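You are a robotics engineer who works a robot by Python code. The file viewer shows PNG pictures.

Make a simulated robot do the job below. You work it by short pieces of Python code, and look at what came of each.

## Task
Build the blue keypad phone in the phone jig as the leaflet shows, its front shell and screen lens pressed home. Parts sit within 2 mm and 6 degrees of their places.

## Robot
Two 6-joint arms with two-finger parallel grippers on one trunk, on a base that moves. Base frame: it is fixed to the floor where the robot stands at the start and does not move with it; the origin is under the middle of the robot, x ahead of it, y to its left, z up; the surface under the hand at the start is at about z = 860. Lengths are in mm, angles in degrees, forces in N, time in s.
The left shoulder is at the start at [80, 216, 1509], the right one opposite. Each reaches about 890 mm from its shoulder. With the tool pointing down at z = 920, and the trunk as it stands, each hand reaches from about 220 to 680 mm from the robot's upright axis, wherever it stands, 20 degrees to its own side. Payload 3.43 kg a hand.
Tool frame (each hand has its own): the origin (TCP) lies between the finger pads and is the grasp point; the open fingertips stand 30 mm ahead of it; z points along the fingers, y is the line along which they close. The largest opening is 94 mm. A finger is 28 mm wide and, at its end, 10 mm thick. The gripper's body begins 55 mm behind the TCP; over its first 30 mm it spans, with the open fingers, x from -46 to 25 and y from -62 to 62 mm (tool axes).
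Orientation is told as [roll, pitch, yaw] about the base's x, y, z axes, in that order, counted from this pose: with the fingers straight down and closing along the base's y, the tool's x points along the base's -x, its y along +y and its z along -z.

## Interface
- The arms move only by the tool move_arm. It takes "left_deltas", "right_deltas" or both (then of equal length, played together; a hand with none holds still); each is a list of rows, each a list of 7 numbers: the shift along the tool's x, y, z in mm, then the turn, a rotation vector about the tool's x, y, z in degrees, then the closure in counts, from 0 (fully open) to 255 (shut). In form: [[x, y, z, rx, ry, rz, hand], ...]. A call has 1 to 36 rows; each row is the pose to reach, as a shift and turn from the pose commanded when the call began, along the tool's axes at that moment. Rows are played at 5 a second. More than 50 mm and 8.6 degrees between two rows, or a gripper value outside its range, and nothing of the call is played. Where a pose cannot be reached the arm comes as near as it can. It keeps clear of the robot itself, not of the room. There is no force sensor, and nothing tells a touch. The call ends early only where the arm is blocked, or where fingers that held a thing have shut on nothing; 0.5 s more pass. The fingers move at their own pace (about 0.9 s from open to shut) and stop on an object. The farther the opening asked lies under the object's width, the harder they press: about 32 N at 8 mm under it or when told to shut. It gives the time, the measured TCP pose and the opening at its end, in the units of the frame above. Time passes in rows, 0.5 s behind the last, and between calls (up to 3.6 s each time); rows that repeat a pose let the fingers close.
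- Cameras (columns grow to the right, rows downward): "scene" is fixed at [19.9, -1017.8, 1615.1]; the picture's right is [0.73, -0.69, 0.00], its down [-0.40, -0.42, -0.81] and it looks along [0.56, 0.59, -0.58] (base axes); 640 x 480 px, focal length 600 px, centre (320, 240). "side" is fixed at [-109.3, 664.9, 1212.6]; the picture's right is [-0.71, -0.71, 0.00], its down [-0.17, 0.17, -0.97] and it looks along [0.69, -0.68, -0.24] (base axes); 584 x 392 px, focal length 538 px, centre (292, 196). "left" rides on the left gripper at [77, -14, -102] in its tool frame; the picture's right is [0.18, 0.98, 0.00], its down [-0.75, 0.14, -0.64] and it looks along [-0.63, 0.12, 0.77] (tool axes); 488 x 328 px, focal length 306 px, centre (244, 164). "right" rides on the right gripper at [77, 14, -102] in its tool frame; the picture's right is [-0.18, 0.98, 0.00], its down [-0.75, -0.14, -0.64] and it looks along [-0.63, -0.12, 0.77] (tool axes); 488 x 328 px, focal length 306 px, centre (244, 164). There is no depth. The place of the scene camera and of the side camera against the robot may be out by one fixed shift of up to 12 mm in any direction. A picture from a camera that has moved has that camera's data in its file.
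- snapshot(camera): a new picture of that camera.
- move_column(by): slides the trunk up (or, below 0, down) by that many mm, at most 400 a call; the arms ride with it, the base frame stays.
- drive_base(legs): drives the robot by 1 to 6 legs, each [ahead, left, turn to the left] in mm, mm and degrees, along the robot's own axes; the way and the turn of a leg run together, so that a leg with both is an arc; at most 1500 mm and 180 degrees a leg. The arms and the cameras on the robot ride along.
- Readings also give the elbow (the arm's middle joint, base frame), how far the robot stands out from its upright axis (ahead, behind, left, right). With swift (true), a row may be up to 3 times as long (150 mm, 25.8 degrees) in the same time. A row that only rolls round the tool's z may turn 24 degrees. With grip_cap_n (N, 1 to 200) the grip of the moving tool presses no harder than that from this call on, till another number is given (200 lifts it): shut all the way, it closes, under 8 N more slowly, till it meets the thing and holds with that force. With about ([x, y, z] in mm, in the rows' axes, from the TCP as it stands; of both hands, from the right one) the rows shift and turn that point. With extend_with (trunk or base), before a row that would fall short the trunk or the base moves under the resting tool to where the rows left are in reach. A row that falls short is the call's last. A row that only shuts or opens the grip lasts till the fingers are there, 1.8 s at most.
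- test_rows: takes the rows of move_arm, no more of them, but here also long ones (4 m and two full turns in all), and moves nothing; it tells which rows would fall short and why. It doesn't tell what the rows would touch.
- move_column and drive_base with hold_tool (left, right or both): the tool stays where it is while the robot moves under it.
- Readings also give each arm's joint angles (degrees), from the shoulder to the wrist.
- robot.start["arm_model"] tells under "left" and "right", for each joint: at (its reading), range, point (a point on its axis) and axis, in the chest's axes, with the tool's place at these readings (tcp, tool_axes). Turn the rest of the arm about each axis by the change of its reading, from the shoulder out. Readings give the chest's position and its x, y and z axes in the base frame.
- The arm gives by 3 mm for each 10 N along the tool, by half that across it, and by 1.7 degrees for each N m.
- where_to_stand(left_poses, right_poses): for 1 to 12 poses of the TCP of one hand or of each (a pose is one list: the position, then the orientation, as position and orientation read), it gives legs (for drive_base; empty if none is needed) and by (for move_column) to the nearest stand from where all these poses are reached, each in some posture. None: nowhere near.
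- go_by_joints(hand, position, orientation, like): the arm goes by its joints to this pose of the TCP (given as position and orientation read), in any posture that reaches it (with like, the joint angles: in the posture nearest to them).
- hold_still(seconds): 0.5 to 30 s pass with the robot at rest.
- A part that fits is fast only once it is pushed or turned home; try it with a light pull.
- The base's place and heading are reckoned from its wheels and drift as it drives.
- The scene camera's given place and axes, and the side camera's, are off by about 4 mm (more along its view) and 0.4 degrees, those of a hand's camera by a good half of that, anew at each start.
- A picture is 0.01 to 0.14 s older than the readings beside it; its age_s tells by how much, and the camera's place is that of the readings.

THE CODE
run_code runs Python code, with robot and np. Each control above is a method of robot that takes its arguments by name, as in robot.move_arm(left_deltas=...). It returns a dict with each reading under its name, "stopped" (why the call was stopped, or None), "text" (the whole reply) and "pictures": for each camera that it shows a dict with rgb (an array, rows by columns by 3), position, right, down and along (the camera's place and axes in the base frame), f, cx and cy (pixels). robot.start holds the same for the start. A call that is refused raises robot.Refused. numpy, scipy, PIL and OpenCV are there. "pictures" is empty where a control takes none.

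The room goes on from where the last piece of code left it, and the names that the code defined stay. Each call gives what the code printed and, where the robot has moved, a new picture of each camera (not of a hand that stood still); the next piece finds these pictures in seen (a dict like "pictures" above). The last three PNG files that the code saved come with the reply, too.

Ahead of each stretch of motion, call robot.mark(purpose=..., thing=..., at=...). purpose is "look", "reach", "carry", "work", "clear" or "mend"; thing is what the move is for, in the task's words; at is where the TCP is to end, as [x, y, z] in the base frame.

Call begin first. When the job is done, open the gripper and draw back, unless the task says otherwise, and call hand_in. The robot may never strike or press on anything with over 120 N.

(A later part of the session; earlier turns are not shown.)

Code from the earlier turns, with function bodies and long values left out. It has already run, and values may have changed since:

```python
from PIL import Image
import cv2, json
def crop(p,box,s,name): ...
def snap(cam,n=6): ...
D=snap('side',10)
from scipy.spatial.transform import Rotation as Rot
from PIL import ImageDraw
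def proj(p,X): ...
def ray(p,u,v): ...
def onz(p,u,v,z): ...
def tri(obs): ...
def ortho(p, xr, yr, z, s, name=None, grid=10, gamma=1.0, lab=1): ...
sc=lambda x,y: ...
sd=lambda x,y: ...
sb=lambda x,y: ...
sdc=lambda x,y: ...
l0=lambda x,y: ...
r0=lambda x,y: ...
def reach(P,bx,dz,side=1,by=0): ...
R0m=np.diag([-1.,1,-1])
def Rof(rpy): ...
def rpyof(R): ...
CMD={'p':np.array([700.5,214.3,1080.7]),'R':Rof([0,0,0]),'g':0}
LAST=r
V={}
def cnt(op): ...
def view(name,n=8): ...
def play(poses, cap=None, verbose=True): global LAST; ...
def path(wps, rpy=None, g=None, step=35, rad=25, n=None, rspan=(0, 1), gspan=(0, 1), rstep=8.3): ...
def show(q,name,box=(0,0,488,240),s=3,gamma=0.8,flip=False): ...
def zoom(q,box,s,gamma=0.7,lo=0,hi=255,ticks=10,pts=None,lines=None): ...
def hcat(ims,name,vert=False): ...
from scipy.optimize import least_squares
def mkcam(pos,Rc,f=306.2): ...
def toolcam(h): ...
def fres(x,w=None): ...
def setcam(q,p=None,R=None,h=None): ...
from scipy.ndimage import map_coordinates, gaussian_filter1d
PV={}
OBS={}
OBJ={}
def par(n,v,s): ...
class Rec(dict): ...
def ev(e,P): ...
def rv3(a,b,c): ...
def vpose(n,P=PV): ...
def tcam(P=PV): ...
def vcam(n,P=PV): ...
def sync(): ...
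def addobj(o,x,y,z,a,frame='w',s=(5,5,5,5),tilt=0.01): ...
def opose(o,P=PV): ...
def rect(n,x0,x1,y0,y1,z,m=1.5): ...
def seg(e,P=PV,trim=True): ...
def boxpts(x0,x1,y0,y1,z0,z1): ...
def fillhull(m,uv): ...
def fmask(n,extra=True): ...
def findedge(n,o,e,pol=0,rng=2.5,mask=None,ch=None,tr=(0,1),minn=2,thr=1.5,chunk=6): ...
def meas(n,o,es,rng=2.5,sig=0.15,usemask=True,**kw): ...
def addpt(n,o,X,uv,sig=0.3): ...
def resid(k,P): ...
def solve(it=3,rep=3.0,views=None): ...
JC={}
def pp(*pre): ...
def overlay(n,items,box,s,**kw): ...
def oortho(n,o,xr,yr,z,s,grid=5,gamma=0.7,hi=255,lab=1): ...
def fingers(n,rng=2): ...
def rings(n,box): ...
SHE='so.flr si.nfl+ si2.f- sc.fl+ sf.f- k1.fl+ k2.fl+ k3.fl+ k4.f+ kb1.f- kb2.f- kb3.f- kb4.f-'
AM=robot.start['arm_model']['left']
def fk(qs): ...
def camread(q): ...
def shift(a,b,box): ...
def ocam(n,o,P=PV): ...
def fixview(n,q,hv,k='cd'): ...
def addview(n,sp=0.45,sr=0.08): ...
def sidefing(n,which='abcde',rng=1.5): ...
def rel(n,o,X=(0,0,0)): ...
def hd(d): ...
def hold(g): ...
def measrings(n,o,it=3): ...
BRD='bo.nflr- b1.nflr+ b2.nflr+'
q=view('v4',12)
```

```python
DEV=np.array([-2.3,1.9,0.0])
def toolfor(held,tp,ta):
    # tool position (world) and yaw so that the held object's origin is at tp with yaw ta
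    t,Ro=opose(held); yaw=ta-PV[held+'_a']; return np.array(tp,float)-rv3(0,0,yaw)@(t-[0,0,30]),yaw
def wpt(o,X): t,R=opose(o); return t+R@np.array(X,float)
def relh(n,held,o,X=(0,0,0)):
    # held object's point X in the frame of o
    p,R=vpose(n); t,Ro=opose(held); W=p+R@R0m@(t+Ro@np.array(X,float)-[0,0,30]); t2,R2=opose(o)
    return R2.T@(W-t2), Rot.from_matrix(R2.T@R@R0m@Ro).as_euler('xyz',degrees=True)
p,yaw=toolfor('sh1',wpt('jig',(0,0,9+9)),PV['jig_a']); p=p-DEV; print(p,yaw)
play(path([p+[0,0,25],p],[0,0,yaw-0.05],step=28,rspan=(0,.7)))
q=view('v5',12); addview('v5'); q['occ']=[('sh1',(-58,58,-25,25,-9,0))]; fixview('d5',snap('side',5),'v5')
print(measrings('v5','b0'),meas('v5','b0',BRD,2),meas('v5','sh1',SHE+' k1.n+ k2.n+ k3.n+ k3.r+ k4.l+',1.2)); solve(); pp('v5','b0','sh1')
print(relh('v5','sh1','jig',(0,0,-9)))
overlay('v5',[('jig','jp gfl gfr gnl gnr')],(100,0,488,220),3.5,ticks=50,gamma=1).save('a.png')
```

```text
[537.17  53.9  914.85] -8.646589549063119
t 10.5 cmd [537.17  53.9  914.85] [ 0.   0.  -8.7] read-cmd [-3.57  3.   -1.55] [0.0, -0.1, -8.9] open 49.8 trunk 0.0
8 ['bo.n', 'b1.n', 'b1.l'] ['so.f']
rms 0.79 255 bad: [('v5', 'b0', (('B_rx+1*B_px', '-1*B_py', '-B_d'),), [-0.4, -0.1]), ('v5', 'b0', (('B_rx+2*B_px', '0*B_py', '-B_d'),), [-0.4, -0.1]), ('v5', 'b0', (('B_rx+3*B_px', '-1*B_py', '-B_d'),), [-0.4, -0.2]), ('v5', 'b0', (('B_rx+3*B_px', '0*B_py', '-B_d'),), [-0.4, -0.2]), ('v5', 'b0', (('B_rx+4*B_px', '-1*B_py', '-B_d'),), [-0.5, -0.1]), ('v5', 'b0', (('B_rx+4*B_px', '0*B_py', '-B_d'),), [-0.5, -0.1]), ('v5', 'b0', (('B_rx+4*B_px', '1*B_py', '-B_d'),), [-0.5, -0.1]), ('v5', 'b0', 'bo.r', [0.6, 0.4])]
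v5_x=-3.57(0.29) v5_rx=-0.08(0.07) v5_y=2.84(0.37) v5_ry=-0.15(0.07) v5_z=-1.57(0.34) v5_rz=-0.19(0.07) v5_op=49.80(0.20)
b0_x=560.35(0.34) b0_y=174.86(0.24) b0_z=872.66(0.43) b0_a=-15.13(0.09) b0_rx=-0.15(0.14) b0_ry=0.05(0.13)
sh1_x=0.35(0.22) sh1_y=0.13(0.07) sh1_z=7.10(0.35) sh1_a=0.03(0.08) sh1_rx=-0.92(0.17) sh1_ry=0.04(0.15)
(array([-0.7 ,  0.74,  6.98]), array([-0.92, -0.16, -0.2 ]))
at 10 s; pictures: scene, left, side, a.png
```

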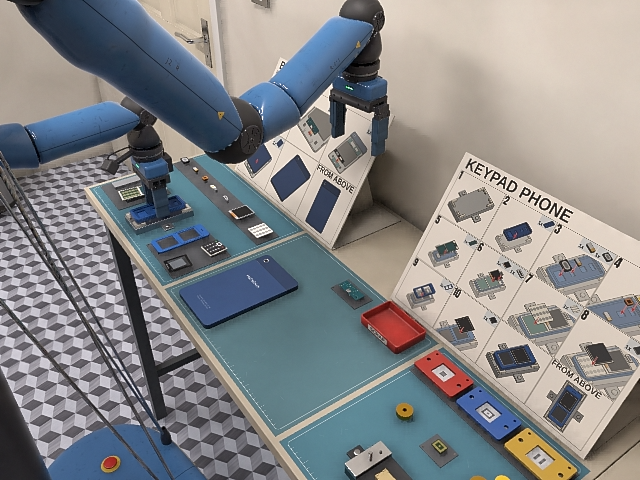

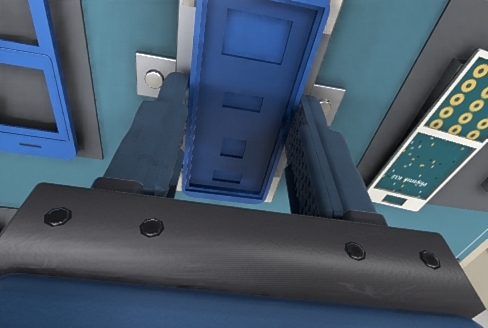

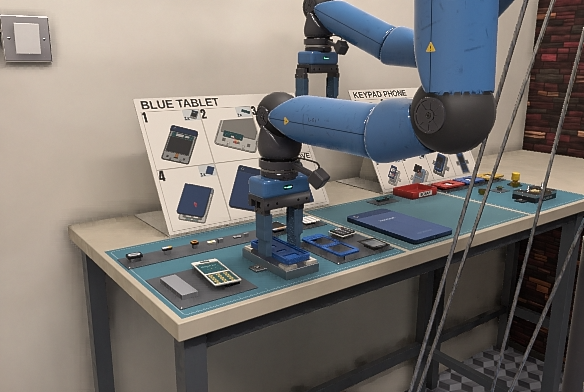

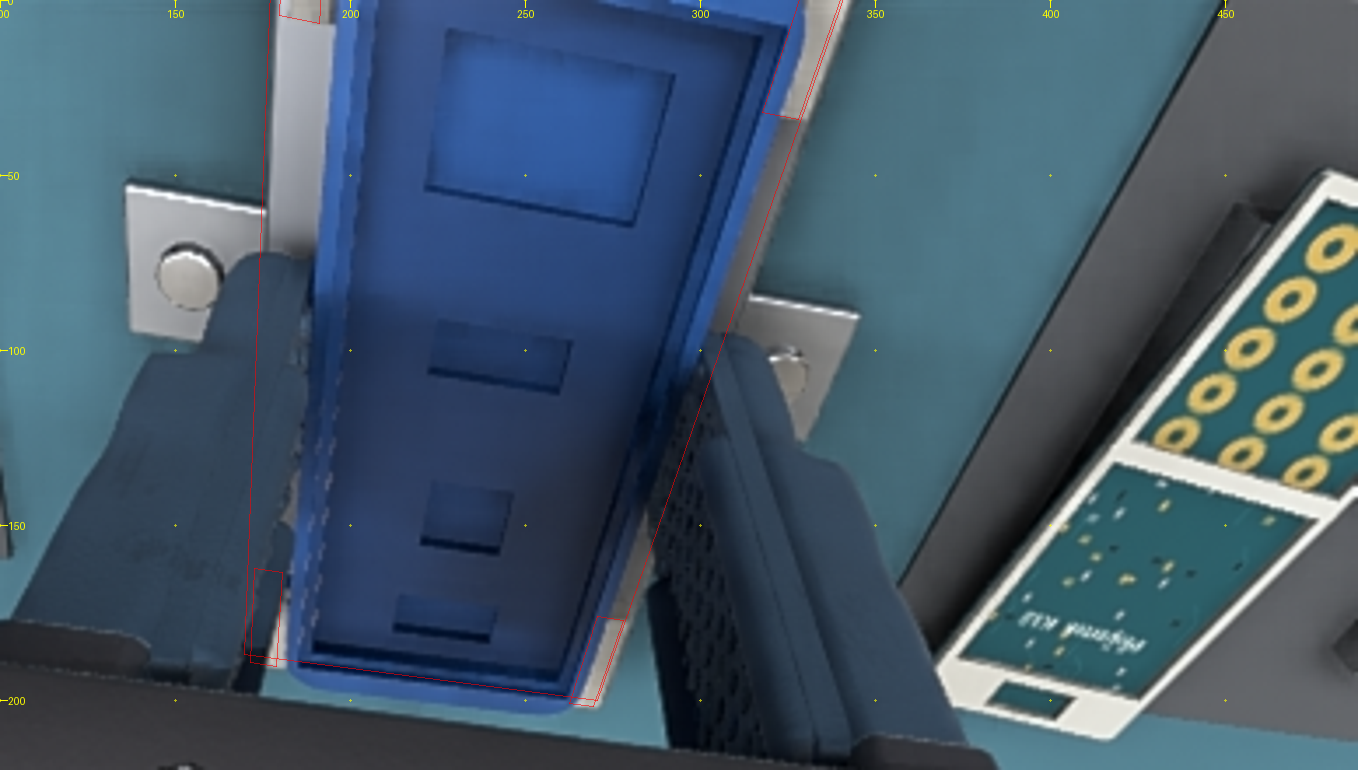

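```python
src3=r'''
def proj(p,X):
    d=np.asarray(X,float)-p['position']; z=d@p['along']; x=(d@p['right'])/z; y=(d@p['down'])/z
    s=p['f']*(1+p.get('k',0)*np.minimum(x*x+y*y,2))
    return np.stack([p['cx']+s*x,p['cy']+s*y],-1)
def undist(p,uv):
    c=np.array([p['cx'],p['cy']]); xd=(np.asarray(uv,float)-c)/p['f']; x=xd
    for _ in range(4): x=xd/(1+p.get('k',0)*(x*x).sum(-1,keepdims=True))
    return c+x*p['f']
def ray(p,u,v):
    u,v=undist(p,[u,v]); d=p['along']+p['right']*(u-p['cx'])/p['f']+p['down']*(v-p['cy'])/p['f']; return d/np.linalg.norm(d)
_ocam0=ocam
def ocam(n,o,P=PV):
    m=_ocam0(n,o,P); k=V[n].get('fix','h'); m['f']+=P[k+'_f']; m['k']=P[k+'_k']/100; m['cx']+=P[k+'_cx']; m['cy']+=P[k+'_cy']; return m
def sync(): pass
def resid(k,P):
    n,o,e=k; ty,d,s=OBS[k]; c=ocam(n,o,P); d=undist(c,d); c['k']=0; uv=proj(c,seg(e,P))
    if ty=='p': return (uv[0]-d)/s
    t=uv[1]-uv[0]; t/=np.linalg.norm(t); return ((d-uv[0])@np.array([-t[1],t[0]]))/s
'''
open('fit3.py','w').write(src3); exec(src3)
for k in('h','cd'): par(k+'_f',0,3); par(k+'_k',0,3); par(k+'_cx',0,1.5); par(k+'_cy',0,1.5)
JC.clear()
print(meas('v5','jig','gnl.l gfl.l',2,usemask=False),meas('v5','jig','jm.r jm.l',3,usemask=False,tr=(0,0.28)))
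solve(5); pp('h','cd','jig','J','v5','sh1','f','S')
print(relh('v5','sh1','jig',(0,0,-9)))
hcat([overlay('v5',[('jig','jp gfl gfr gnl gnr')],b,9,gamma=1) for b in((170,0,205,40),(310,10,345,50),(170,160,200,200),(255,168,290,208))],'a.png')
```

```text
[] []
rms 0.8 259 bad: [('v5', 'b0', 'bo.r', [0.8, 0.5]), ('v5', 'b0', 'b2.l', [0.6, 0.4]), ('v5', 'jig', 'jm.l', [-0.9, -1.1])]
h_x=-1.05(0.72) h_rx=0.10(0.12) h_y=1.54(0.41) h_ry=0.15(0.17) h_z=-0.64(0.71) h_rz=-0.07(0.08) h_f=0.86(1.28) h_k=0.85(0.23) h_cx=0.08(0.71) h_cy=-1.62(1.12)
cd_x=3.34(4.35) cd_rx=0.07(0.18) cd_y=0.20(3.48) cd_ry=0.09(0.19) cd_z=-8.48(3.01) cd_rz=-0.11(0.23) cd_f=0.94(2.65) cd_k=-0.18(2.55) cd_cx=-0.17(1.42) cd_cy=-0.13(1.40)
jig_x=534.65(0.45) jig_y=56.49(0.38) jig_z=874.64(0.59) jig_a=-8.33(0.11)
J_h=4.98(0.25) J_h2=3.21(0.34) J_wt=26.76(0.15) J_wo=31.27(0.13) J_w=25.24(0.13) J_e=41.97(0.18) J_lo=64.22(0.38) J_l=58.35(0.44) J_L=67.68(0.45) J_W=33.35(0.13) J_H=15.74(0.50) J_f=10.00(3.00)
v5_x=-3.96(0.29) v5_rx=-0.07(0.07) v5_y=2.61(0.36) v5_ry=-0.10(0.07) v5_z=-1.15(0.32) v5_rz=-0.20(0.07) v5_op=49.80(0.20)
sh1_x=0.23(0.22) sh1_y=0.11(0.07) sh1_z=7.22(0.36) sh1_a=0.04(0.09) sh1_rx=-0.91(0.18) sh1_ry=-0.00(0.16)
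f_g=0.74(0.16) f_w=13.57(0.08)
S_L=57.88(0.24) S_W=24.97(0.09) S_l=53.13(0.23) S_w=22.81(0.09) S_d1=1.79(0.07) S_l2=51.21(0.23) S_w2=20.94(0.08) S_d2=4.68(0.10) S_H=8.87(0.30)
(array([-1.18, -0.23,  7.27]), array([-0.91, -0.05, -0.53]))
at 10 s; pictures: a.png
```

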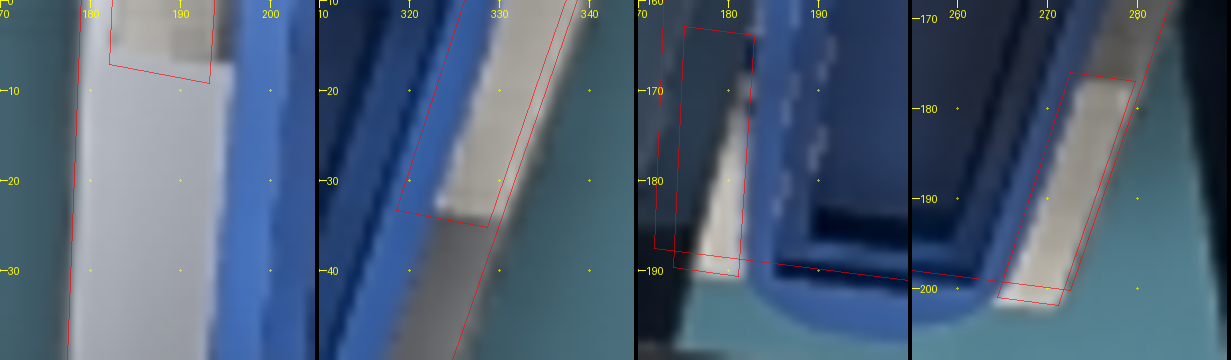

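```python
for E,uv in [(('-J_e','-J_wo','J_h'),(183.0,5.2)),(('-J_e','-J_wt','J_h'),(193.8,7.0)),(('-J_e','J_wo','J_h'),(328.7,34.3)),(('J_e','J_wo','J_h'),(279.5,177.5)),(('J_lo','J_wo','J_h'),(271.2,202.4))]: addpt('v5','jig',E,uv,0.35)
OBS.pop(('v5','jig','jm.l'))
solve(4); pp('h','jig','J'); d,a=relh('v5','sh1','jig',(0,0,-9)); print(d,a)
def corr(o,d,dz,da=0,mid=0.45,n=4,drx=0,dry=0):
    # remove lateral error d (object frame) in the first part of a descent dz
    R=opose(o)[1]; p1=CMD['p']-R@np.array([d[0],d[1],0]); rp=rpyof(CMD['R'])+[drx,dry,-da]
    ps=[(p1+[0,0,dz*t],Rof(rp),CMD['g']) for t in np.linspace(mid/2,1,n)]
    return ps
assert abs(d[0])<2.5 and abs(d[1])<2
play(corr('jig',d,-d[2]-0.2,a[2],drx=0.5))
q=view('v6',12); addview('v6'); q['occ']=[('sh1',(-58,58,-25,25,-9,0))]
print(measrings('v6','b0'),meas('v6','b0',BRD,2)); print(shift(V['v5'],q,(210,10,280,190))); solve(); pp('v6')
print(relh('v6','sh1','jig',(0,0,-9)))
overlay('v6',[('jig','gfl gfr gnl gnr')],(150,0,370,220),4,ticks=50,gamma=1).save('a.png')
zoom(snap('side',5),(238,228,323,283),10).save('b.png')
```

```text
rms 0.75 263 bad: [('v5', 'b0', 'bo.r', [0.8, 0.5]), ('v5', 'b0', 'b2.l', [0.6, 0.4]), ('v5', 'jig', 'gfl.l', [-0.6, -0.3])]
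h_x=-1.21(0.71) h_rx=0.11(0.12) h_y=1.74(0.40) h_ry=0.18(0.17) h_z=-0.65(0.71) h_rz=-0.07(0.08) h_f=0.69(1.28) h_k=0.61(0.21) h_cx=0.41(0.70) h_cy=-1.45(1.12)
jig_x=534.38(0.42) jig_y=56.43(0.38) jig_z=874.65(0.58) jig_a=-8.46(0.11)
J_h=5.11(0.25) J_h2=3.31(0.33) J_wt=26.71(0.13) J_wo=31.24(0.13) J_w=25.22(0.13) J_e=42.07(0.18) J_lo=64.38(0.33) J_l=58.42(0.44) J_L=67.81(0.45) J_W=33.29(0.13) J_H=15.68(0.49) J_f=10.00(3.00)
[-0.8  -0.1   7.26] [-1.    0.04 -0.4 ]
t 11.7 cmd [537.97  53.89 907.38] [ 0.5  0.  -8.3] read-cmd [-3.57  1.31  0.52] [0.9, 0.3, -8.4] open 49.8 trunk 0.0
7 ['bo.n', 'b1.n', 'b1.l']
(array([0.34, 0.6 ], dtype=float32), 0.9692336725841155)
rms 0.75 279 bad: [('v3', 'b0', 'b1.l', [0.7, 0.6]), ('v5', 'b0', 'bo.r', [0.6, 0.4]), ('v5', 'jig', 'gfl.l', [-0.7, -0.3])]
v6_x=-3.64(0.26) v6_rx=0.34(0.07) v6_y=1.76(0.30) v6_ry=0.24(0.07) v6_z=0.66(0.31) v6_rz=-0.10(0.06) v6_op=49.80(0.20)
(array([-0.12,  0.01,  1.83]), array([-0.1 ,  0.37,  0.09]))
at 12 s; pictures: scene, left, side, a.png, b.png
```

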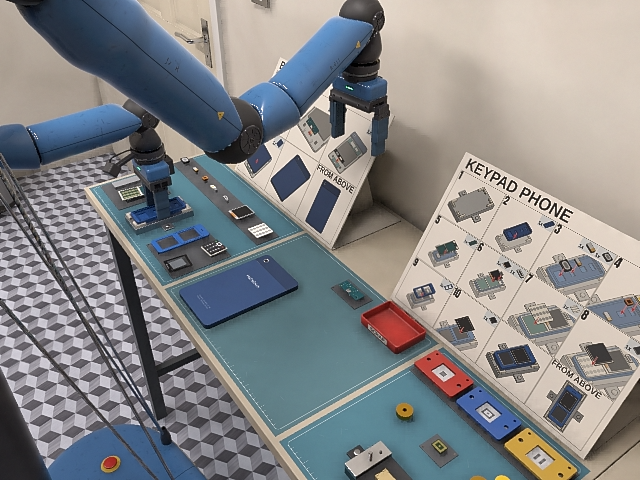

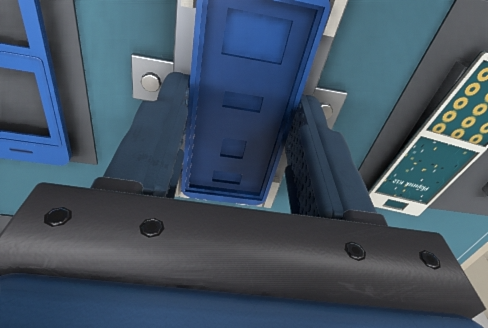

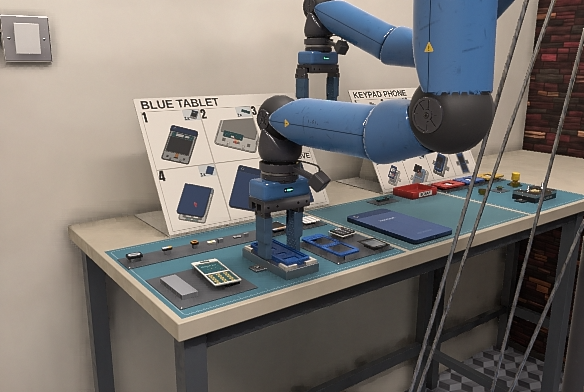

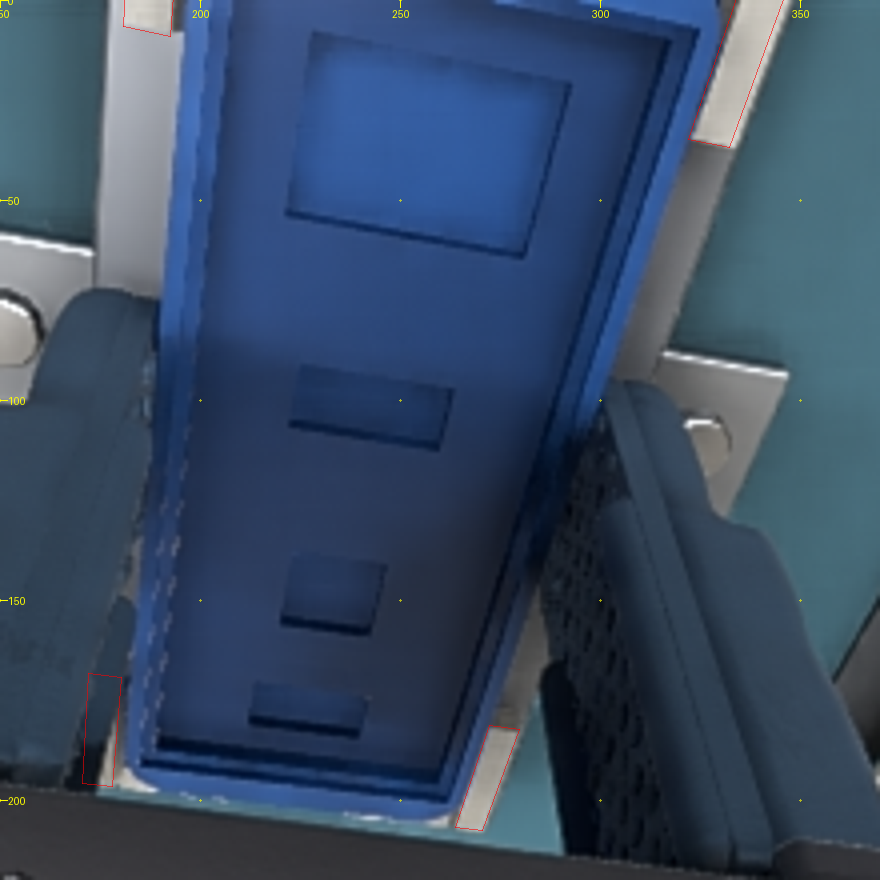

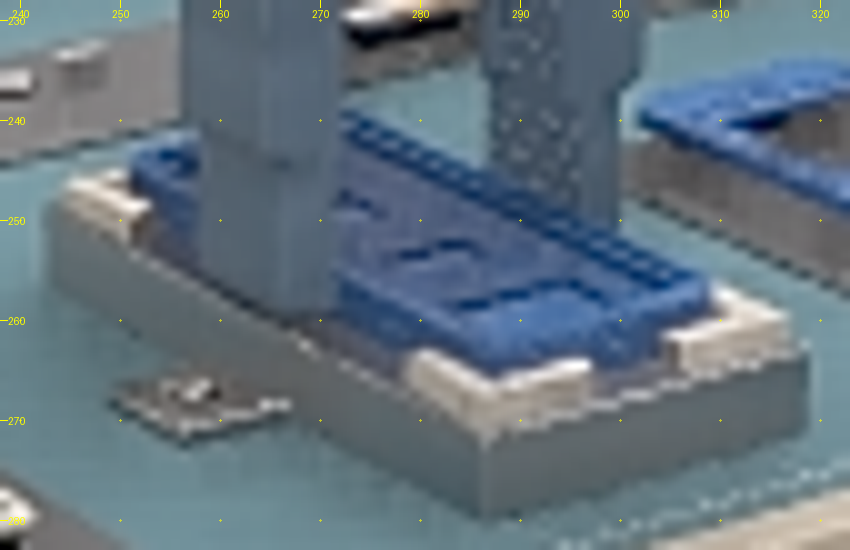

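```python
addobj('sh2',0.3,0.1,7.2,0,'t',tilt=2)
print(meas('v6','sh2',SHE+' k1.n+ k2.n+ k3.n+ k3.r+ k4.l+',1.5)); 
print(meas('v6','jig','gnl.l gnl.f gfl.lnf',1.5,usemask=False),meas('v6','jig','jm.r',3,usemask=False,tr=(0,0.28)))
solve(views=['v6']); pp('sh1','sh2','v6'); print(relh('v6','sh2','jig',(0,0,-9)))
fixview('d6',snap('side',8),'v6')
hcat([overlay('d6',[('sh2','so sb'),('jig','jp')],(238,233,323,275),13,gamma=0.8),overlay('d5',[('sh1','so sb'),('jig','jp')],(238,233,323,275),13,gamma=0.8)],'a.png',True)
```

```text
['so.f']
[] []
rms 0.74 310 bad: []
sh1_x=0.15(0.22) sh1_y=0.11(0.07) sh1_z=7.30(0.36) sh1_a=0.01(0.09) sh1_rx=-0.96(0.18) sh1_ry=0.05(0.15)
sh2_x=0.07(0.22) sh2_y=0.11(0.07) sh2_z=7.37(0.37) sh2_a=-0.06(0.09) sh2_rx=-0.98(0.25) sh2_ry=-0.79(0.17)
v6_x=-3.63(0.25) v6_rx=0.36(0.06) v6_y=1.82(0.28) v6_ry=0.27(0.06) v6_z=0.53(0.27) v6_rz=-0.15(0.05) v6_op=49.80(0.20)
(array([-0.09,  0.08,  1.63]), array([-0.12, -0.39, -0.1 ]))
at 12 s; pictures: a.png
```

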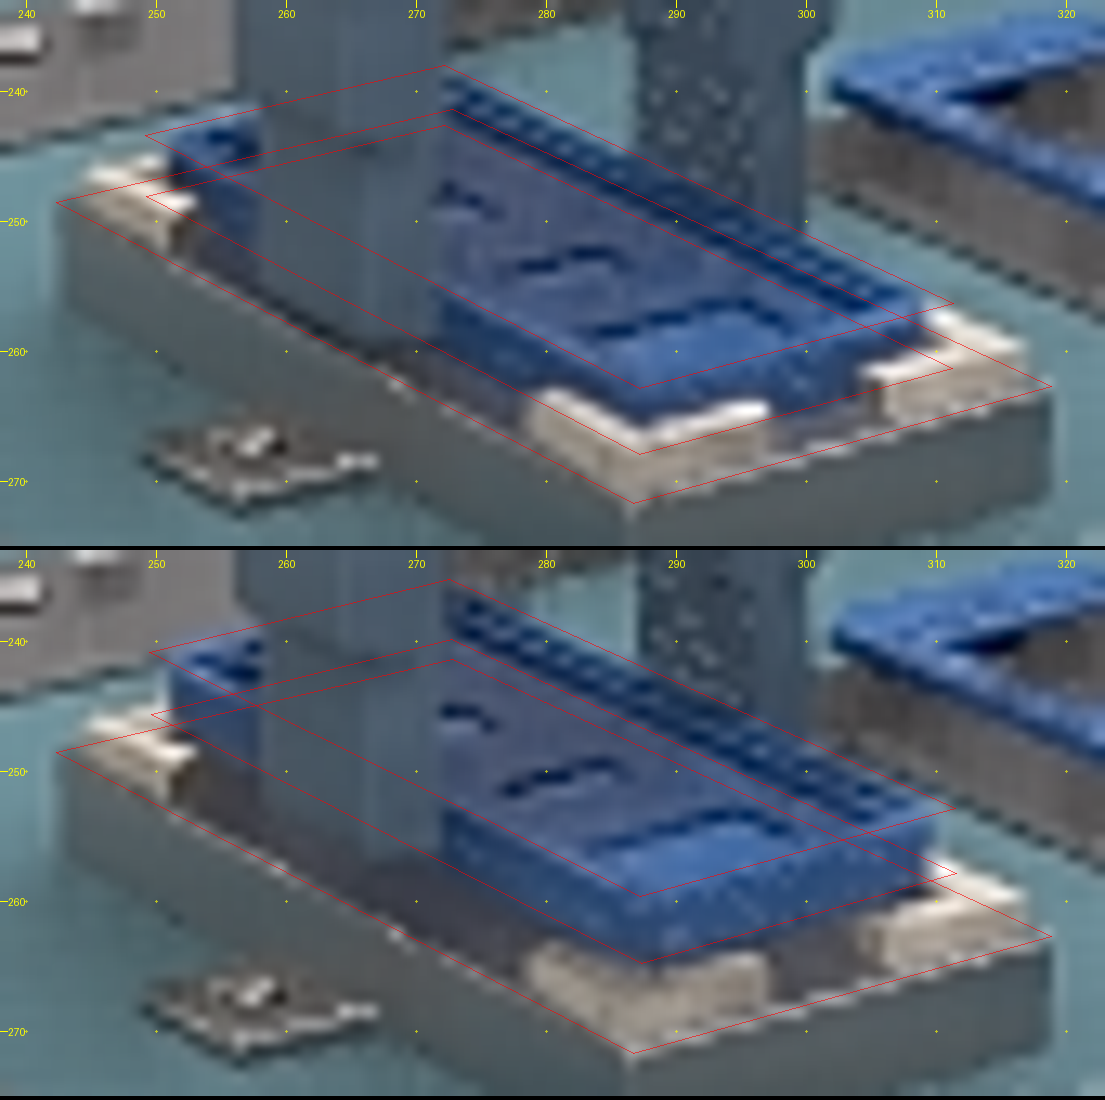

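```python
p=CMD['p']+[0,0,-0.7]
play([(p,CMD['R'],255),(p,CMD['R'],cnt(58))])
q=view('v7',12); addview('v7')
addobj('sh',*wpt('jig',(0,0,9.5)),PV['jig_a'],tilt=1)
print(measrings('v7','b0'),meas('v7','b0',BRD,2)); solve(2,rep=0)
meas('v7','sh','so.lr si.fl+',2.5); solve(2,rep=0)
SHA=SHE+' k1.n+ k2.n+ k3.n+ k3.r+ k4.l+'
print(meas('v7','sh',SHA,1.3),meas('v7','jig','gnl.l gnl.f gfl.lnf',1.5,usemask=False),meas('v7','jig','jm.r',3,usemask=False,tr=(0,0.28)))
solve(views=['v7']); pp('sh','jig','v7')
def relo(a,b,X=(0,0,0)):
    t,R=opose(a); t2,R2=opose(b); return R2.T@(t+R@np.array(X,float)-t2),Rot.from_matrix(R2.T@R).as_euler('xyz',degrees=True)
print(relo('sh','jig'))
hcat([oortho('v0','world',(690,740),(150,255),874,10,gamma=0.8,lab=2),oortho('d0','world',(690,740),(150,255),874,10,gamma=0.8,lab=2)],'a.png',True)
```

```text
t 12.6 cmd [537.97  53.89 906.68] [ 0.5  0.  -8.3] read-cmd [-3.57  1.61 -0.28] [0.3, 0.0, -8.3] open 57.8 trunk 0.0
7 ['bo.n', 'b1.n', 'b1.l']
['so.f'] [] []
rms 0.75 357 bad: [('v7', 'jig', 'gfl.f', [0.4, -1.5])]
sh_x=534.38(0.32) sh_y=55.93(0.26) sh_z=884.88(0.43) sh_a=-8.54(0.10) sh_rx=-0.12(0.24) sh_ry=0.12(0.13)
jig_x=534.47(0.36) jig_y=55.84(0.26) jig_z=874.65(0.55) jig_a=-8.37(0.09)
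v7_x=-3.32(0.22) v7_rx=-0.08(0.06) v7_y=1.73(0.24) v7_ry=0.06(0.06) v7_z=-0.44(0.24) v7_rz=-0.16(0.05) v7_op=57.80(0.20)
(array([-0.11,  0.07, 10.23]), array([-0.12,  0.12, -0.16]))
at 13 s; pictures: scene, left, side, a.png
```

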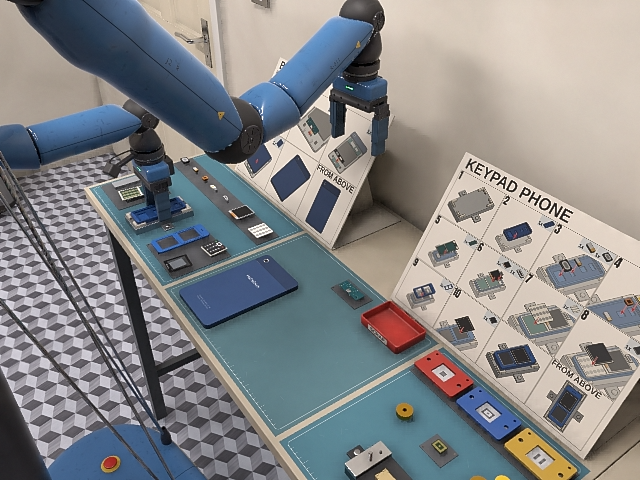

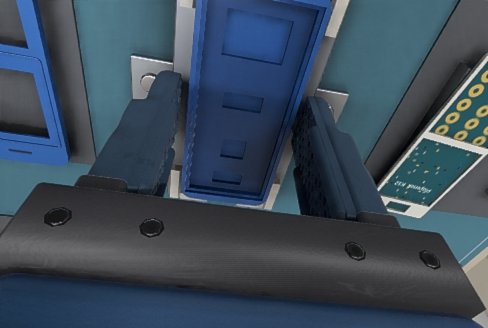

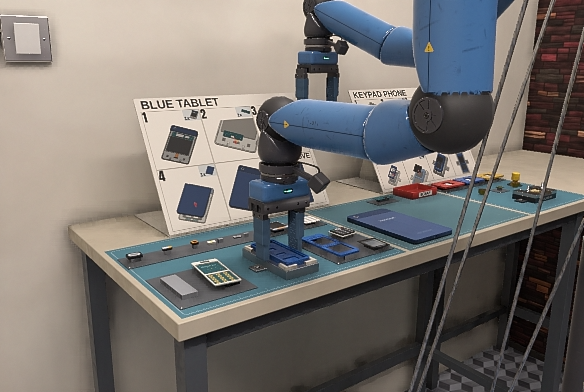

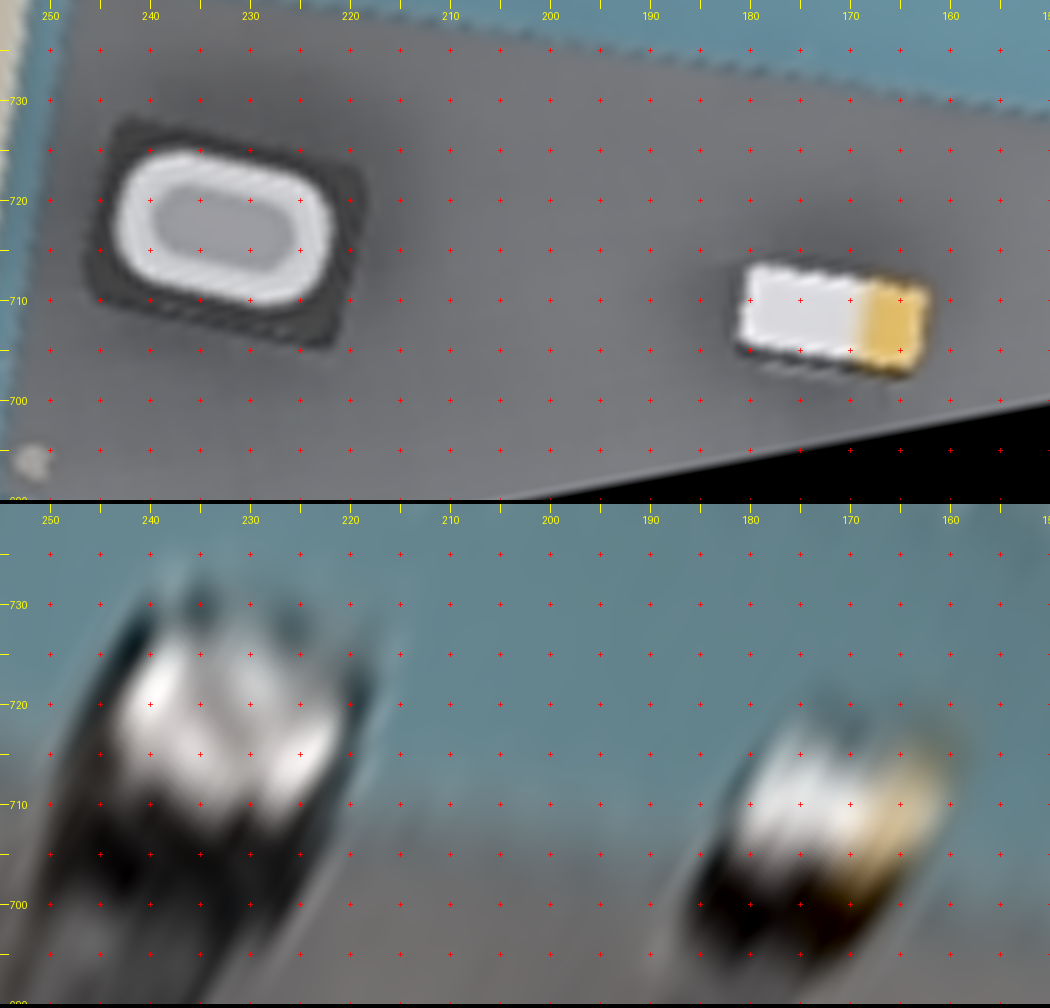

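```python
OBS.pop(('v7','jig','gfl.f'))
for k in('sh_rx','sh_ry','b0_rx','b0_ry'): par(k,0,0.03)
robot.mark(purpose="reach",thing="loudspeaker",at=[717,233,902])
tp=np.array([717.3,232.7,874.3+30+12])-DEV
play(path([CMD['p']+[0,0,45],tp+[0,0,30],tp],[0,0,-11.5],cnt(35),step=45,rad=30,rspan=(.2,.8),gspan=(.3,.8)))
q=view('v8',12); addview('v8'); fixview('d8',snap('side',6),'v8')
addobj('sp',717.3,232.7,874.3,-11.5)
show(q,'a.png',(100,40,380,200),4.5)
hcat([oortho(n,'sp',(-20,15),(-20,20),0,14,gamma=0.7) for n in('v0','v8')],'b.png')
```

```text
t 15.0 cmd [719.6 230.8 916.3] [  0.    0.  -11.5] read-cmd [-2.   1.  -0.6] [0.0, -0.2, -11.6] open 35.3 trunk 0.0
at 15 s; pictures: scene, left, side, a.png, b.png
```

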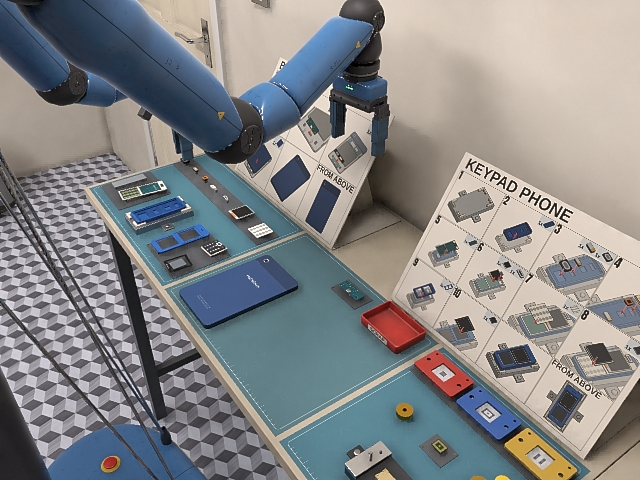

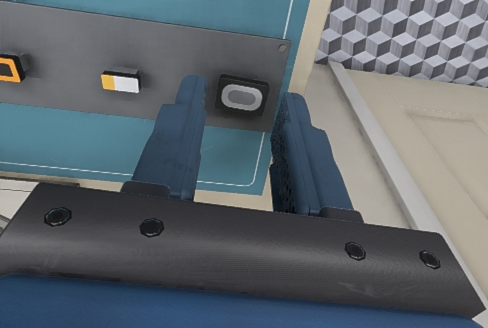

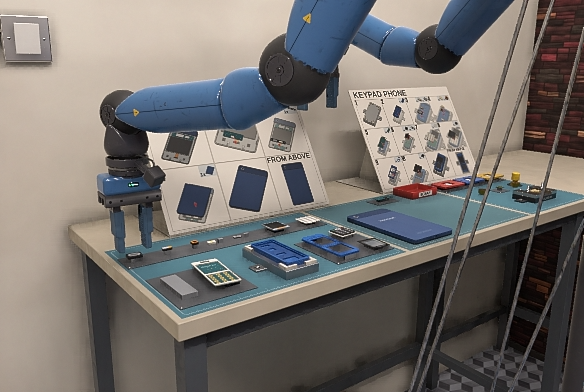

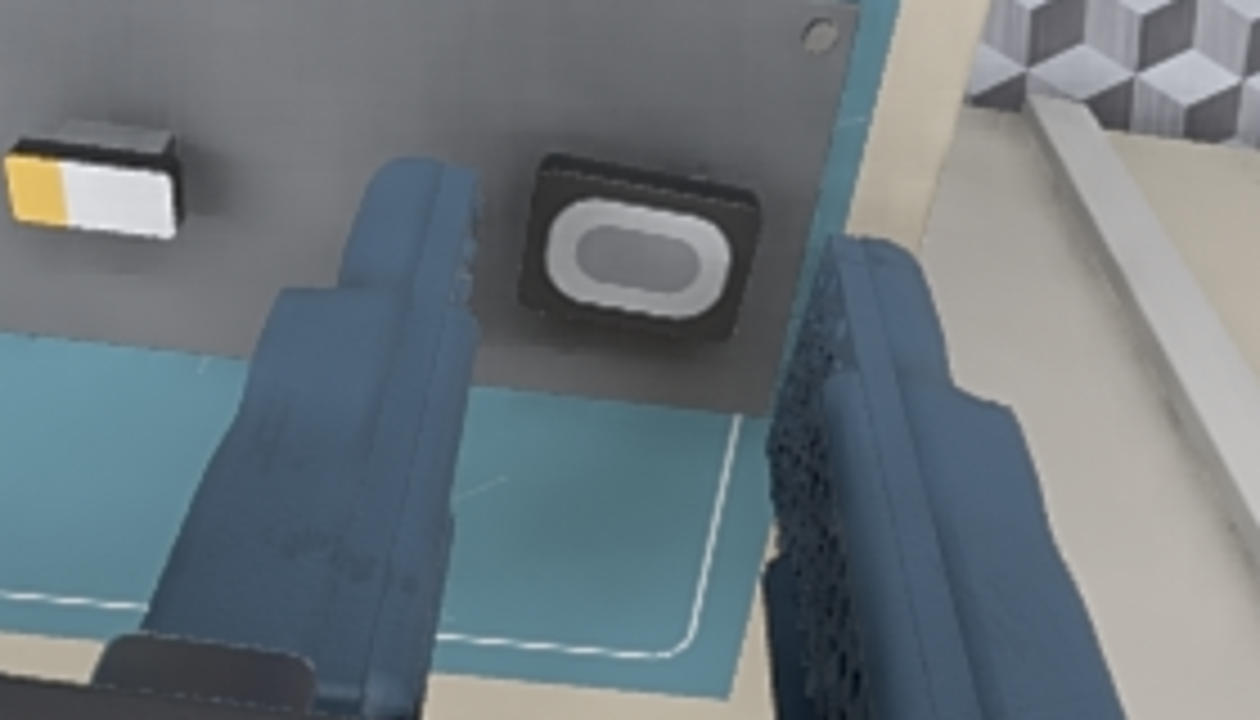

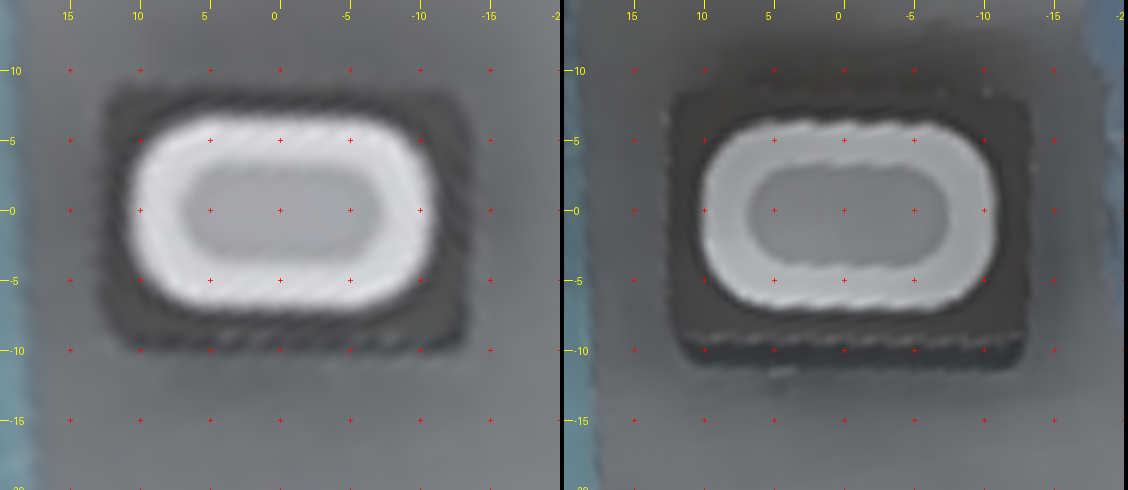

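```python
for k,v in dict(P1_l=9,P1_w=13,P1_H=4.5,P1_a=6.6,P1_b=10.5,P1_c=3.6,P1_d=7.2,P2_l=4,P2_w=9,P2_H=4.5,P2_g=-3,P3_l=6,P3_w=6,P3_H=4.5,P3_a=3).items(): par(k,v,2)
for i in '123':
    K='P'+i; rect('p'+i,f'-{K}_l',f'{K}_l',f'-{K}_w',f'{K}_w',0,2 if i=='1' else 1); rect('pb'+i,f'-{K}_l',f'{K}_l',f'-{K}_w',f'{K}_w',f'-{K}_H',2 if i=='1' else 1)
rect('p1a','-P1_a','P1_a',-4.5,4.5,0,0); rect('p1b',-1.2,1.2,'-P1_b','P1_b',0,0); rect('p1c','-P1_c','P1_c',-3.6,3.6,0,0); rect('p2g','-P2_l','P2_l','P2_g','P2_w',0,1); rect('p3a','-P3_a','P3_a','-P3_a','P3_a',0,0.7)
addobj('mo',708.3,171.7,874,-8); addobj('ca',700.5,117.5,874,-8)
SPK='p1.lr+ pb1.n+ p1a.nf- p1b.lr- p1c.nf+'; MOT='p2.nfl- p2.r pb2.n+ p2g.r'
for n in('v0','v8'): print(meas(n,'sp',SPK,2),meas(n,'mo',MOT,2))
meas('v8','hand',[((-11,'(v8_op/2+f_g)',0),(11,'(v8_op/2+f_g)',0))],2,0.2,usemask=False)
print(sidefing('d8','abde'), meas('d8','sp','pb1.nl+',1.3,0.25,usemask=False))
solve(views=['v0','v8','d8']); pp('sp','mo','P1','P2','K1','K2','K3','K4','f','h','v8','S'); print(rel('v8','sp'))
def planeview(n,o,org,eu,ev_,ur,vr,s,gamma=0.7,hi=255,grid=1):
    us=ur[0]+(np.arange(int((ur[1]-ur[0])*s))+.5)/s; vs=vr[1]-(np.arange(int((vr[1]-vr[0])*s))+.5)/s
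    X=np.array(org,float)+us[None,:,None]*np.array(eu,float)+vs[:,None,None]*np.array(ev_,float); uv=(proj(ocam(n,o),X)-.5).astype(np.float32)
    a=cv2.remap(V[n]['f32'],uv[...,0],uv[...,1],cv2.INTER_CUBIC); im=Image.fromarray((np.clip(a/hi,0,1)**gamma*255).astype(np.uint8)); d=ImageDraw.Draw(im)
    for u in range(int(np.ceil(ur[0])),int(ur[1])+1):
        for v in range(int(np.ceil(vr[0])),int(vr[1])+1):
            x,y=(u-ur[0])*s,(vr[1]-v)*s
            if u%5==0 and v%5==0: d.ellipse([x-2,y-2,x+2,y+2],fill='red'); d.text((x+3,y),'%d,%d'%(u,v),fill='yellow')
            elif grid: d.point([x,y],fill='red')
    return im
h=V['v8']['op']/2; h0=93.9/2
hcat([planeview('v8','hand',(-13.6,h,0),(0,1,0),(0,0,1),(-4,18),(-5,25),18,hi=180),planeview('v8','hand',(-13.6,-h,0),(0,-1,0),(0,0,1),(-4,18),(-5,25),18,hi=180),zoom(V['d8'],(108,225,158,270),12)],'a.png')
```

```text
['p1b.l', 'p1b.r'] []
[] []
[] []
rms 0.72 391 bad: []
sp_x=717.45(0.55) sp_y=232.50(0.36) sp_z=873.96(0.81) sp_a=-12.33(0.45)
mo_x=708.53(0.52) mo_y=171.91(0.43) mo_z=874.27(0.84) mo_a=-8.47(0.52)
P1_l=9.25(0.33) P1_w=13.05(0.08) P1_H=3.84(0.69) P1_a=6.64(0.07) P1_b=10.44(0.09) P1_c=3.66(0.07) P1_d=7.20(2.00)
P2_l=3.96(0.05) P2_w=8.88(0.07) P2_H=4.50(0.22) P2_g=-2.96(0.10)
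K1_x=-36.25(0.13) K1_l=9.30(0.04) K1_w=13.36(0.05) K1_d=2.31(0.09)
K2_x=-6.18(0.06) K2_l=4.27(0.03) K2_w=9.36(0.05) K2_d=2.25(0.08)
K3_x=21.85(0.10) K3_l=6.22(0.04) K3_w=6.35(0.04) K3_d=2.12(0.08)
K4_x=42.68(4.24) K4_l=4.38(4.24) K4_w=8.27(0.07) K4_d=2.11(0.07)
f_g=0.82(0.12) f_w=13.62(0.08)
h_x=-0.74(0.58) h_rx=0.01(0.11) h_y=1.50(0.36) h_ry=0.13(0.16) h_z=-0.72(0.58) h_rz=-0.14(0.07) h_f=0.61(0.97) h_k=0.50(0.17) h_cx=0.76(0.57) h_cy=-1.93(1.02)
v8_x=-1.33(0.38) v8_rx=0.01(0.08) v8_y=1.11(0.34) v8_ry=-0.16(0.08) v8_z=-1.34(0.35) v8_rz=-0.16(0.08) v8_op=35.23(0.16)
S_L=58.18(0.20) S_W=25.06(0.07) S_l=53.42(0.19) S_w=22.88(0.07) S_d1=1.80(0.05) S_l2=51.50(0.19) S_w2=21.00(0.07) S_d2=4.71(0.08) S_H=8.86(0.29)
(array([ -1.01,   0.32, -11.  ]), array([-0.12,  0.12, -0.67]))
at 15 s; pictures: a.png
```

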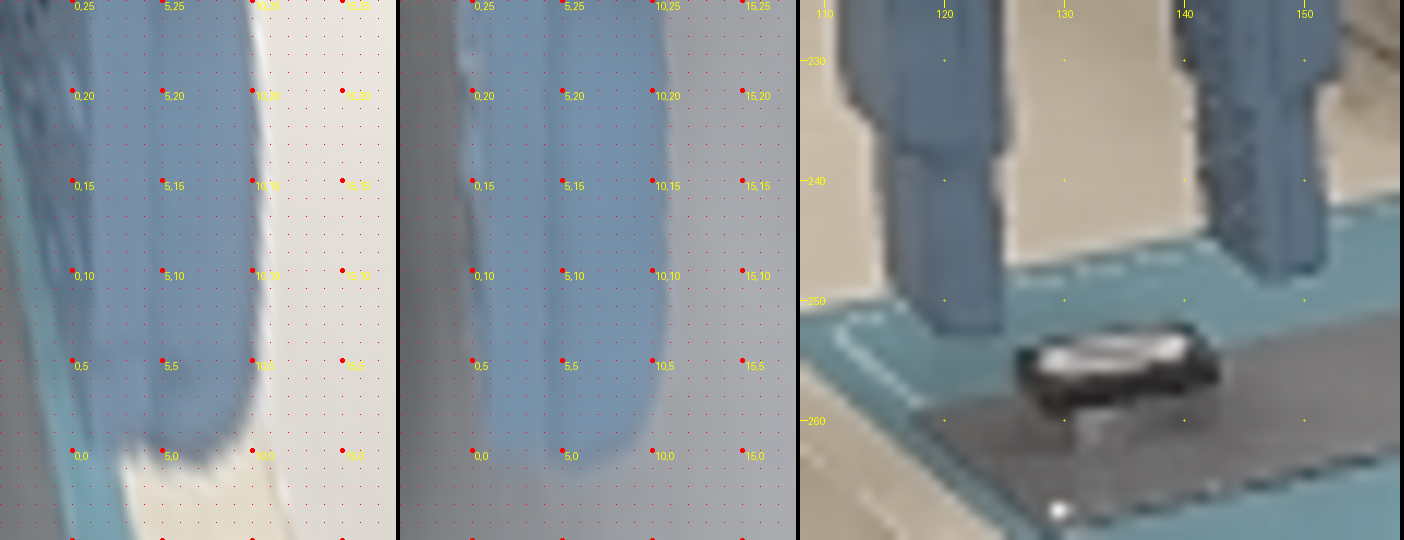

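```python
CH=np.array([700.5,214.3,1080.7])-np.array(AM['tcp'])
IJ=[0,1,3,4,5,6]
def ik(p,R,q0):
    def f(x):
        qq=np.array(q0,float); qq[IJ]=x; a,b=fk(qq); return np.r_[a-(p-CH),100*Rot.from_matrix(b@R.T).as_rotvec()]
    return least_squares(f,np.array(q0,float)[IJ]).x
def jrep(ns):
    pv=None
    for n in ns:
        q=V[n]; qc=ik(q['cp'],q['cR'],q['q']); p,R=vpose(n); qm=ik(p-[-2.3,1.7,-0.7],R,q['q'])
        print(n,'step',np.round(qc-pv,1) if pv is not None else '','read-cmd',np.array(q['q'])[IJ]-qc,'vis-cmd',qm-qc); pv=qc
jrep(['v%d'%i for i in range(9)]); print(LAST['text'])
```

```text
v0 step  read-cmd [-0.06  0.02 -0.01 -0.   -0.   -0.04] vis-cmd [-0.38  0.35 -0.5  -0.27  0.03  0.09]
v1 step [ 13.5 -25.5   9.9  -0.   15.6 -20.5] read-cmd [ 0.12  0.06 -0.16  0.1   0.01  0.09] vis-cmd [ 0.05  0.06 -0.29  0.08  0.09 -0.02]
v2 step [ -2.4   4.  -13.2   0.    9.2   0.4] read-cmd [ 0.16  0.13  0.05  0.   -0.47  0.09] vis-cmd [ 0.05  0.17  0.   -0.05 -0.44 -0.02]
v3 step [-0.2  0.2 -0.9  0.   0.7  0.2] read-cmd [-0.05 -0.14  0.24 -0.2   0.12  0.3 ] vis-cmd [-0.22 -0.15  0.26 -0.31  0.13  0.29]
v4 step [-18.4 -13.   23.7   0.  -10.7  19.5] read-cmd [-0.11 -0.01 -0.28 -0.1   0.11  0.31] vis-cmd [-0.16  0.07 -0.37 -0.18  0.12  0.23]
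v5 step [-13.7   1.9 -10.1   0.    8.2  13. ] read-cmd [-0.01 -0.21  0.04 -0.01  0.28 -0.1 ] vis-cmd [ 0.06 -0.22  0.06  0.01  0.19 -0.19]
v6 step [-0.4  0.2 -1.5 -0.5  1.4  0.7] read-cmd [-0.26 -0.02  0.08 -0.31 -0.48  0.26] vis-cmd [-0.33 -0.05  0.23 -0.41 -0.48  0.19]
v7 step [-0.   0.  -0.1  0.   0.1  0. ] read-cmd [ 0.04 -0.14  0.12  0.09 -0.   -0.04] vis-cmd [-0.02 -0.12  0.13 -0.02 -0.07 -0.14]
v8 step [ 22.8  35.  -41.9   0.5   6.9 -26. ] read-cmd [-0.12 -0.01 -0.1  -0.    0.22  0.02] vis-cmd [-0.12  0.06 -0.22 -0.05  0.32 -0.03]
t: 15.0
left_position: [717.6, 231.8, 915.7]
left_orientation: [0.0, -0.2, -11.6]
left_opening: 35.3
left_joint angles: [18.6, 24.2, 0.0, 59.3, 0.0, -83.4, -30.2]
left_elbow: [421.7, 133.9, 1192.4]
right_position: [783.5, -311.9, 1120.6]
right_orientation: [0.0, -0.1, -0.1]
right_opening: 93.7
right_joint angles: [-4.9, 33.8, 0.0, 80.6, 0.0, -114.4, 4.9]
right_elbow: [479.9, -335.9, 1227.0]
left joints allow a turn about the tool's z of: [140.0, -200.0]
trunk travel left (down, up): [-840.0, 0.0]
robot x, y, heading: [171.1, -144.0, -0.0]
stands out: [661.0, 394.0, 425.0, 380.0]
chest position: [170.1, -140.4, 1508.7]
chest axes: [[1.0, -0.0025, -0.0003], [0.0025, 1.0, 0.0], [0.0003, 0.0, 1.0]]
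at 15 s; pictures: none, as the robot has not moved
```

```python
d,a=rel('v8','sp')
play(path([hd([d[0],d[1],d[2]-2.3])],rpyof(CMD['R'])+[0,0,-0.4],cnt(32),n=4))
q=view('v9',12); addview('v9'); fixview('d9',snap('side',6),'v9')
print(meas('v9','sp',SPK,2),meas('v9','mo',MOT,2),sidefing('d9','ade'))
solve(views=['v9','d9']); pp('sp','v8','v9'); print(rel('v9','sp')); jrep(['v8','v9'])
hcat([overlay('v9',[('sp','p1 pb1')],(185,65,310,145),6),zoom(V['d9'],(108,230,158,270),12)],'a.png')
```

```text
t 16.1 cmd [718.67 231.32 903.  ] [  0.    0.  -11.9] read-cmd [-1.77  0.18 -2.4 ] [0.0, 0.0, -12.2] open 32.5 trunk 0.0
['p1.l', 'p1b.l', 'p1b.r'] ['p2.l', 'p2.r', 'p2g.r'] []
rms 0.75 403 bad: [('d9', 'hand', (('-f_w', '(v9_op/2+f_g)', 1), ('-f_w', '(v9_op/2+f_g)', 18)), [-0.5, 1.1])]
sp_x=717.63(0.46) sp_y=232.56(0.29) sp_z=873.72(0.69) sp_a=-12.34(0.36)
v8_x=-1.19(0.31) v8_rx=0.03(0.08) v8_y=1.16(0.28) v8_ry=-0.17(0.08) v8_z=-1.54(0.32) v8_rz=-0.18(0.07) v8_op=35.27(0.16)
v9_x=-2.35(0.32) v9_rx=-0.02(0.08) v9_y=0.13(0.28) v9_ry=-0.01(0.08) v9_z=-2.04(0.35) v9_rz=-0.29(0.07) v9_op=32.41(0.20)
(array([1.05, 1.33, 2.77]), array([-0.06, -0.02, -0.15]))
v8 step  read-cmd [-0.12 -0.01 -0.1  -0.    0.22  0.02] vis-cmd [-0.13  0.09 -0.3  -0.06  0.39 -0.05]
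v9 step [ 0.1  0.6 -3.4 -0.   2.8 -0.5] read-cmd [-0.01 -0.09 -0.01 -0.    0.11 -0.19] vis-cmd [-0.2  -0.05 -0.17 -0.07  0.24 -0.08]
at 16 s; pictures: scene, left, side, a.png
```

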